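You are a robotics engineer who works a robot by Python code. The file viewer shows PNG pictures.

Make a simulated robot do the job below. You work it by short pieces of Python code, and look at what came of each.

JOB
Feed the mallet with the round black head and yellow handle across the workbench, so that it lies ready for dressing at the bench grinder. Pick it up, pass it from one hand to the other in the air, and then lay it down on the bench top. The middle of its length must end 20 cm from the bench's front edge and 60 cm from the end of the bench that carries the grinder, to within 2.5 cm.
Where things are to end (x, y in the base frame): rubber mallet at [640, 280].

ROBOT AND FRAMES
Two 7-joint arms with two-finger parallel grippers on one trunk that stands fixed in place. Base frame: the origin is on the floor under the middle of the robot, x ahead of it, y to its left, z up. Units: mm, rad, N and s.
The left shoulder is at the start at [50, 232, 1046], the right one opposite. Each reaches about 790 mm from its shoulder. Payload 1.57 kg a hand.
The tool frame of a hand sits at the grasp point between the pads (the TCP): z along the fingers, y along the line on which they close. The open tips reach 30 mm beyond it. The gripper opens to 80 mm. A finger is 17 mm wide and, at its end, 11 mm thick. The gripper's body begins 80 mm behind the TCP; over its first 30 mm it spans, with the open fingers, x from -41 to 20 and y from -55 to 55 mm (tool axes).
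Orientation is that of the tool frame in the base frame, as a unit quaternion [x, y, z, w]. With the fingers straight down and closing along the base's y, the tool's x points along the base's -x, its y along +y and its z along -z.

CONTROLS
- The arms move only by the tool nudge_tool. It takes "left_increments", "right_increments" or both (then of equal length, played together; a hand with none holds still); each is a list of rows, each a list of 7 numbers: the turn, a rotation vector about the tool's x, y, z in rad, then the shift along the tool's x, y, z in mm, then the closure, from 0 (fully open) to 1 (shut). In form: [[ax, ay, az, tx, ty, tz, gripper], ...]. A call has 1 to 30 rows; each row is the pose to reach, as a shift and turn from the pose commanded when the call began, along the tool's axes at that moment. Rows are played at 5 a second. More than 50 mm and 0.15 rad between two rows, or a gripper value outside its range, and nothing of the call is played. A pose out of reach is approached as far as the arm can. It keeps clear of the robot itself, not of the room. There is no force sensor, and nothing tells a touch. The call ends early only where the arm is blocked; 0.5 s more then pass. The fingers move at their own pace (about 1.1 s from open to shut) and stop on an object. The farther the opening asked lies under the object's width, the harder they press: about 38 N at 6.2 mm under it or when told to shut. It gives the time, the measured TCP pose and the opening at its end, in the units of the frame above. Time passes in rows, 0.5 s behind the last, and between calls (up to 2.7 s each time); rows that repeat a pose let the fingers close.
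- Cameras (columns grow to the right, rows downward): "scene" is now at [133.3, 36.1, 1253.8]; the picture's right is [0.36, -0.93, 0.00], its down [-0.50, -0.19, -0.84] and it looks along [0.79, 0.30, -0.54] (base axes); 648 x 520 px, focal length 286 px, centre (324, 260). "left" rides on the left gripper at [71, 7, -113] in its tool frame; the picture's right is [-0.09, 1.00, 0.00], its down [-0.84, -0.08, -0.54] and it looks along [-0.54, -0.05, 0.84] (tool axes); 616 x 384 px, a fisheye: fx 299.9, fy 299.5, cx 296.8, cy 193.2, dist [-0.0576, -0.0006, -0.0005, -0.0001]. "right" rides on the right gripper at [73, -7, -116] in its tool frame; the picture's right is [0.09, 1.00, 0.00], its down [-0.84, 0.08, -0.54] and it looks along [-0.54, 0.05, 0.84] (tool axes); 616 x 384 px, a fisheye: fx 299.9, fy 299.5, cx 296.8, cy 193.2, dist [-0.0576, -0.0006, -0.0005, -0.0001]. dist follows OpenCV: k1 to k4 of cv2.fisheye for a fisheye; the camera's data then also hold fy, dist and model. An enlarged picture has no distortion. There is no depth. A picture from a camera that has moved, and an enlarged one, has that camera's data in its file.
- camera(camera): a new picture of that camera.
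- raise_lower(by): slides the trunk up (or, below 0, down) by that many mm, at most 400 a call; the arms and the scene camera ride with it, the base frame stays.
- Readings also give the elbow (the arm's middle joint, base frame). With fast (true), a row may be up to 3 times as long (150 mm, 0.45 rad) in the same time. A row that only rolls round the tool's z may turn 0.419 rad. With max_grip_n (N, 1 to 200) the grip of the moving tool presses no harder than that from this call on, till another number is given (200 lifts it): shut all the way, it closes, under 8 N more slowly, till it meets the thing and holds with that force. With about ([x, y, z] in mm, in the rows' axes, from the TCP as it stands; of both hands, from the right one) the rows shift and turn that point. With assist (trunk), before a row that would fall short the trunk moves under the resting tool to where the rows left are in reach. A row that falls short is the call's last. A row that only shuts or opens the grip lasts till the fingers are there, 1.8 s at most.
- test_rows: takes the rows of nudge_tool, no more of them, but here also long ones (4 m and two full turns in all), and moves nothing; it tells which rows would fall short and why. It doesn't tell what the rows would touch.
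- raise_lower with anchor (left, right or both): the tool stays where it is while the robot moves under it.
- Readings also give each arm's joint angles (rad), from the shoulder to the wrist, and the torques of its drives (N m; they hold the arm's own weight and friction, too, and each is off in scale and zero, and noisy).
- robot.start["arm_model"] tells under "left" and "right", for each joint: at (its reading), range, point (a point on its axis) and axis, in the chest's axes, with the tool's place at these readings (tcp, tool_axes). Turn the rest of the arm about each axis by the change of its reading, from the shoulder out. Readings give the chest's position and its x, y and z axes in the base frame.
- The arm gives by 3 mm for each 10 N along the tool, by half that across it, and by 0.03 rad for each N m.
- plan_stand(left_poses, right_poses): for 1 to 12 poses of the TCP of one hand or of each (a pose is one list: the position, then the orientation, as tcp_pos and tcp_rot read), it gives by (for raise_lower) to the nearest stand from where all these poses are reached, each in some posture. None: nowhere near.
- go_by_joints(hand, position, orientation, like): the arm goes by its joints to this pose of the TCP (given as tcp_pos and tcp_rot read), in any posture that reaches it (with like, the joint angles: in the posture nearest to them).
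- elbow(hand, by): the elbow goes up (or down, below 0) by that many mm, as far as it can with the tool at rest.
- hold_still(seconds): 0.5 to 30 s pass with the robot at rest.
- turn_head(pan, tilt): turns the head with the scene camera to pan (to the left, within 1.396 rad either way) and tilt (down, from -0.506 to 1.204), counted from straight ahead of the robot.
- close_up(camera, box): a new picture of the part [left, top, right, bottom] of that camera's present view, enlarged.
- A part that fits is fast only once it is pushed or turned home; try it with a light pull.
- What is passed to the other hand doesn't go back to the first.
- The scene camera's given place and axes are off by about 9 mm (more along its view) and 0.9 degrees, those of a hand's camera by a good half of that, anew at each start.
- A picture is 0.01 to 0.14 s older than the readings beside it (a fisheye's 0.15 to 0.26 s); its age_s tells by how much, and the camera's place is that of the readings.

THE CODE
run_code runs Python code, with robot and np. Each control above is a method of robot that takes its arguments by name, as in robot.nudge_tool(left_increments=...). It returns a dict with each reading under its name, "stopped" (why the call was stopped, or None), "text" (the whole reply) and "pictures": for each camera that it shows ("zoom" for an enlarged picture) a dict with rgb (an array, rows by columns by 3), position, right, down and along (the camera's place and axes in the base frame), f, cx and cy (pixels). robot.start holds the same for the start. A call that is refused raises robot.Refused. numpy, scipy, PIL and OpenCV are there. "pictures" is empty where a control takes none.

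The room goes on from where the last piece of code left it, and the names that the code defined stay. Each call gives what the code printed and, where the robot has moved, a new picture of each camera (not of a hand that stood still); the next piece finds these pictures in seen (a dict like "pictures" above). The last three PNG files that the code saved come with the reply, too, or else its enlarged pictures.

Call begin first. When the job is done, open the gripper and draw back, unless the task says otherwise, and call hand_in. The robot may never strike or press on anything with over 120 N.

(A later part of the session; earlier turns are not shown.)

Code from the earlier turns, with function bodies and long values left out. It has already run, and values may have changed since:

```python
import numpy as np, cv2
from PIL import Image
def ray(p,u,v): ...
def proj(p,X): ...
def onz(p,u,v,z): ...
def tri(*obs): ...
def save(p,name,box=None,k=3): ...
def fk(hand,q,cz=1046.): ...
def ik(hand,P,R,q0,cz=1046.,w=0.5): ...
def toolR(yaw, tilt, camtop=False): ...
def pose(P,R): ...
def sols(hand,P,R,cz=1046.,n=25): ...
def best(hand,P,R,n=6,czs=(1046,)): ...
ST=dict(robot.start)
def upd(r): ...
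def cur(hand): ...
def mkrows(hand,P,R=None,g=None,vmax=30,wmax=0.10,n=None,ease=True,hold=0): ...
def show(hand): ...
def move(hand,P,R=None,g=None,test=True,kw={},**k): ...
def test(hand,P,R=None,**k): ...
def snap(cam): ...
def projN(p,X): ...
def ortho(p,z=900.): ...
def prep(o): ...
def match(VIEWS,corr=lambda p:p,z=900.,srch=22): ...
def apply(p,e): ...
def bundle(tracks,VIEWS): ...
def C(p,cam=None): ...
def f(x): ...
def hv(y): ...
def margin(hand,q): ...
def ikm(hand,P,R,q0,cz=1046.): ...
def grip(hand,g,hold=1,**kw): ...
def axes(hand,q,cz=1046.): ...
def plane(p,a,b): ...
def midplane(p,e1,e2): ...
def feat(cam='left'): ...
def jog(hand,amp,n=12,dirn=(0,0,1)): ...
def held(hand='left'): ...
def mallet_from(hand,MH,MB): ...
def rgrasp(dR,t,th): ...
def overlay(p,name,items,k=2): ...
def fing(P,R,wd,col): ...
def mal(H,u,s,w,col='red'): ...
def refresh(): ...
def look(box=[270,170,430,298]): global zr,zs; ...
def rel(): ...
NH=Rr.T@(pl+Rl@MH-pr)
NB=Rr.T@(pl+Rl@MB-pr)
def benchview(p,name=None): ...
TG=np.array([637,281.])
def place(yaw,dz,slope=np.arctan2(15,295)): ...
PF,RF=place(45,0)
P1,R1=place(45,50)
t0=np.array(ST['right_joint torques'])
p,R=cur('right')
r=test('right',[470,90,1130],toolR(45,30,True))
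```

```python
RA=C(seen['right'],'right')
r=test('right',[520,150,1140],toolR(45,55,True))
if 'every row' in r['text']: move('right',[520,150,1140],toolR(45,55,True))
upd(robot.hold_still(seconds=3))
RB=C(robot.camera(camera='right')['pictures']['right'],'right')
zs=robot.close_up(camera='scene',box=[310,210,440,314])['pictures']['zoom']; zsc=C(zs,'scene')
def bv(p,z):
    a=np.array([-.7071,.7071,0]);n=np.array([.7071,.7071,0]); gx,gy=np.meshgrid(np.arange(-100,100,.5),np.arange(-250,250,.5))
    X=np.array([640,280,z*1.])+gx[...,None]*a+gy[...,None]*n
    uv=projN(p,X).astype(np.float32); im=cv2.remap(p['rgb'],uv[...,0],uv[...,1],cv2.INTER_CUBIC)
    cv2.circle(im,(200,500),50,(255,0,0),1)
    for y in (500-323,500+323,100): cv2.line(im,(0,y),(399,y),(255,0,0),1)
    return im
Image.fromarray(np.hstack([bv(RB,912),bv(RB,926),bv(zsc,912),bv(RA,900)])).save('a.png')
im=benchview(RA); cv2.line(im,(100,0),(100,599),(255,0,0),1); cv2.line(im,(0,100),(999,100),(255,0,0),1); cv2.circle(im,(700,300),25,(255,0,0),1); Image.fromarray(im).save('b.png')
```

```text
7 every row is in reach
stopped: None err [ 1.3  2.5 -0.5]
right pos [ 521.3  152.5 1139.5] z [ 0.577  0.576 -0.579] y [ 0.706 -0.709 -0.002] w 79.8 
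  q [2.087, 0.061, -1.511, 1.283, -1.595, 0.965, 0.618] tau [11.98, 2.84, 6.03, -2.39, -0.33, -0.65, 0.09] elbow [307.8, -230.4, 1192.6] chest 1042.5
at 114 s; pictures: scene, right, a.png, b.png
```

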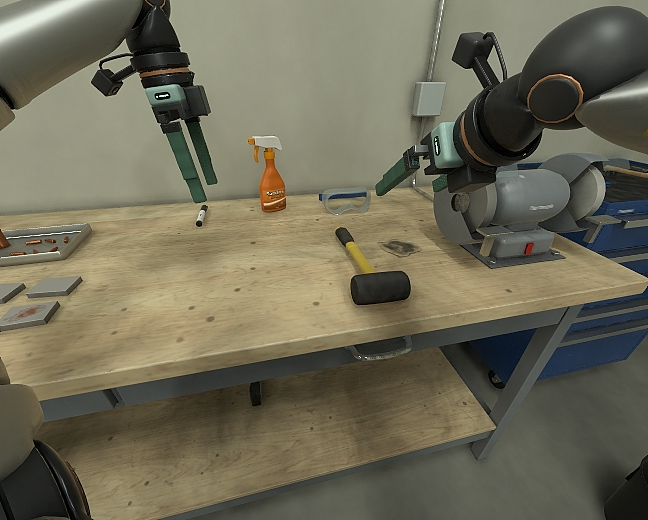

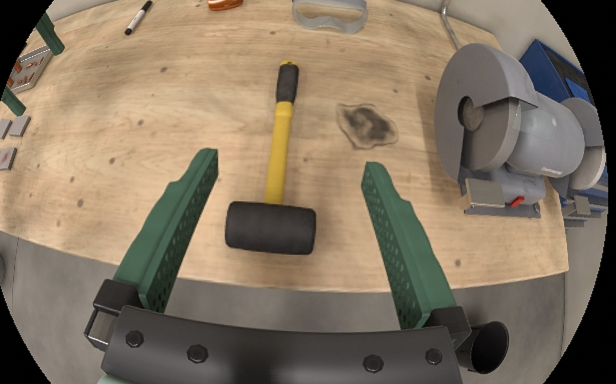

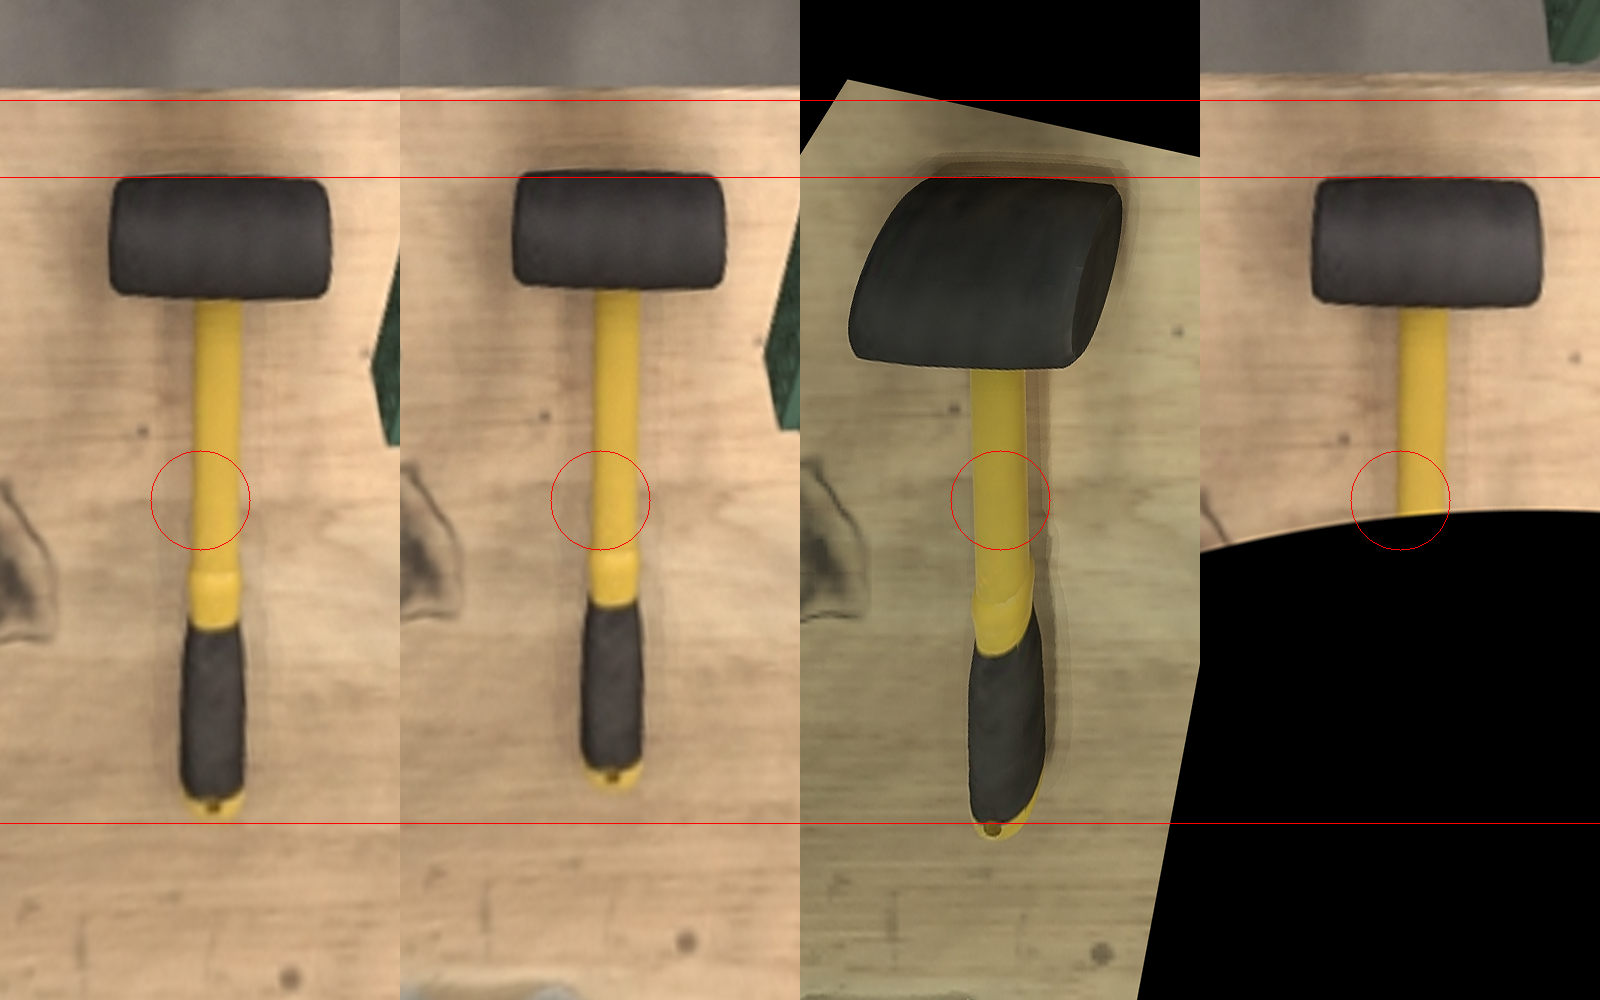

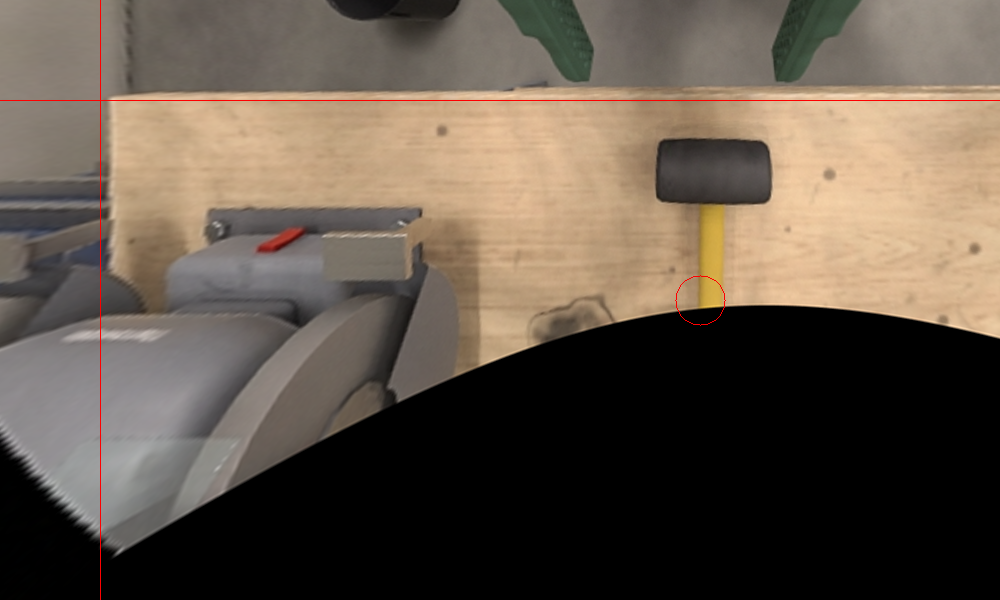

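Request:
hand_in()

```text
Handed in.
```

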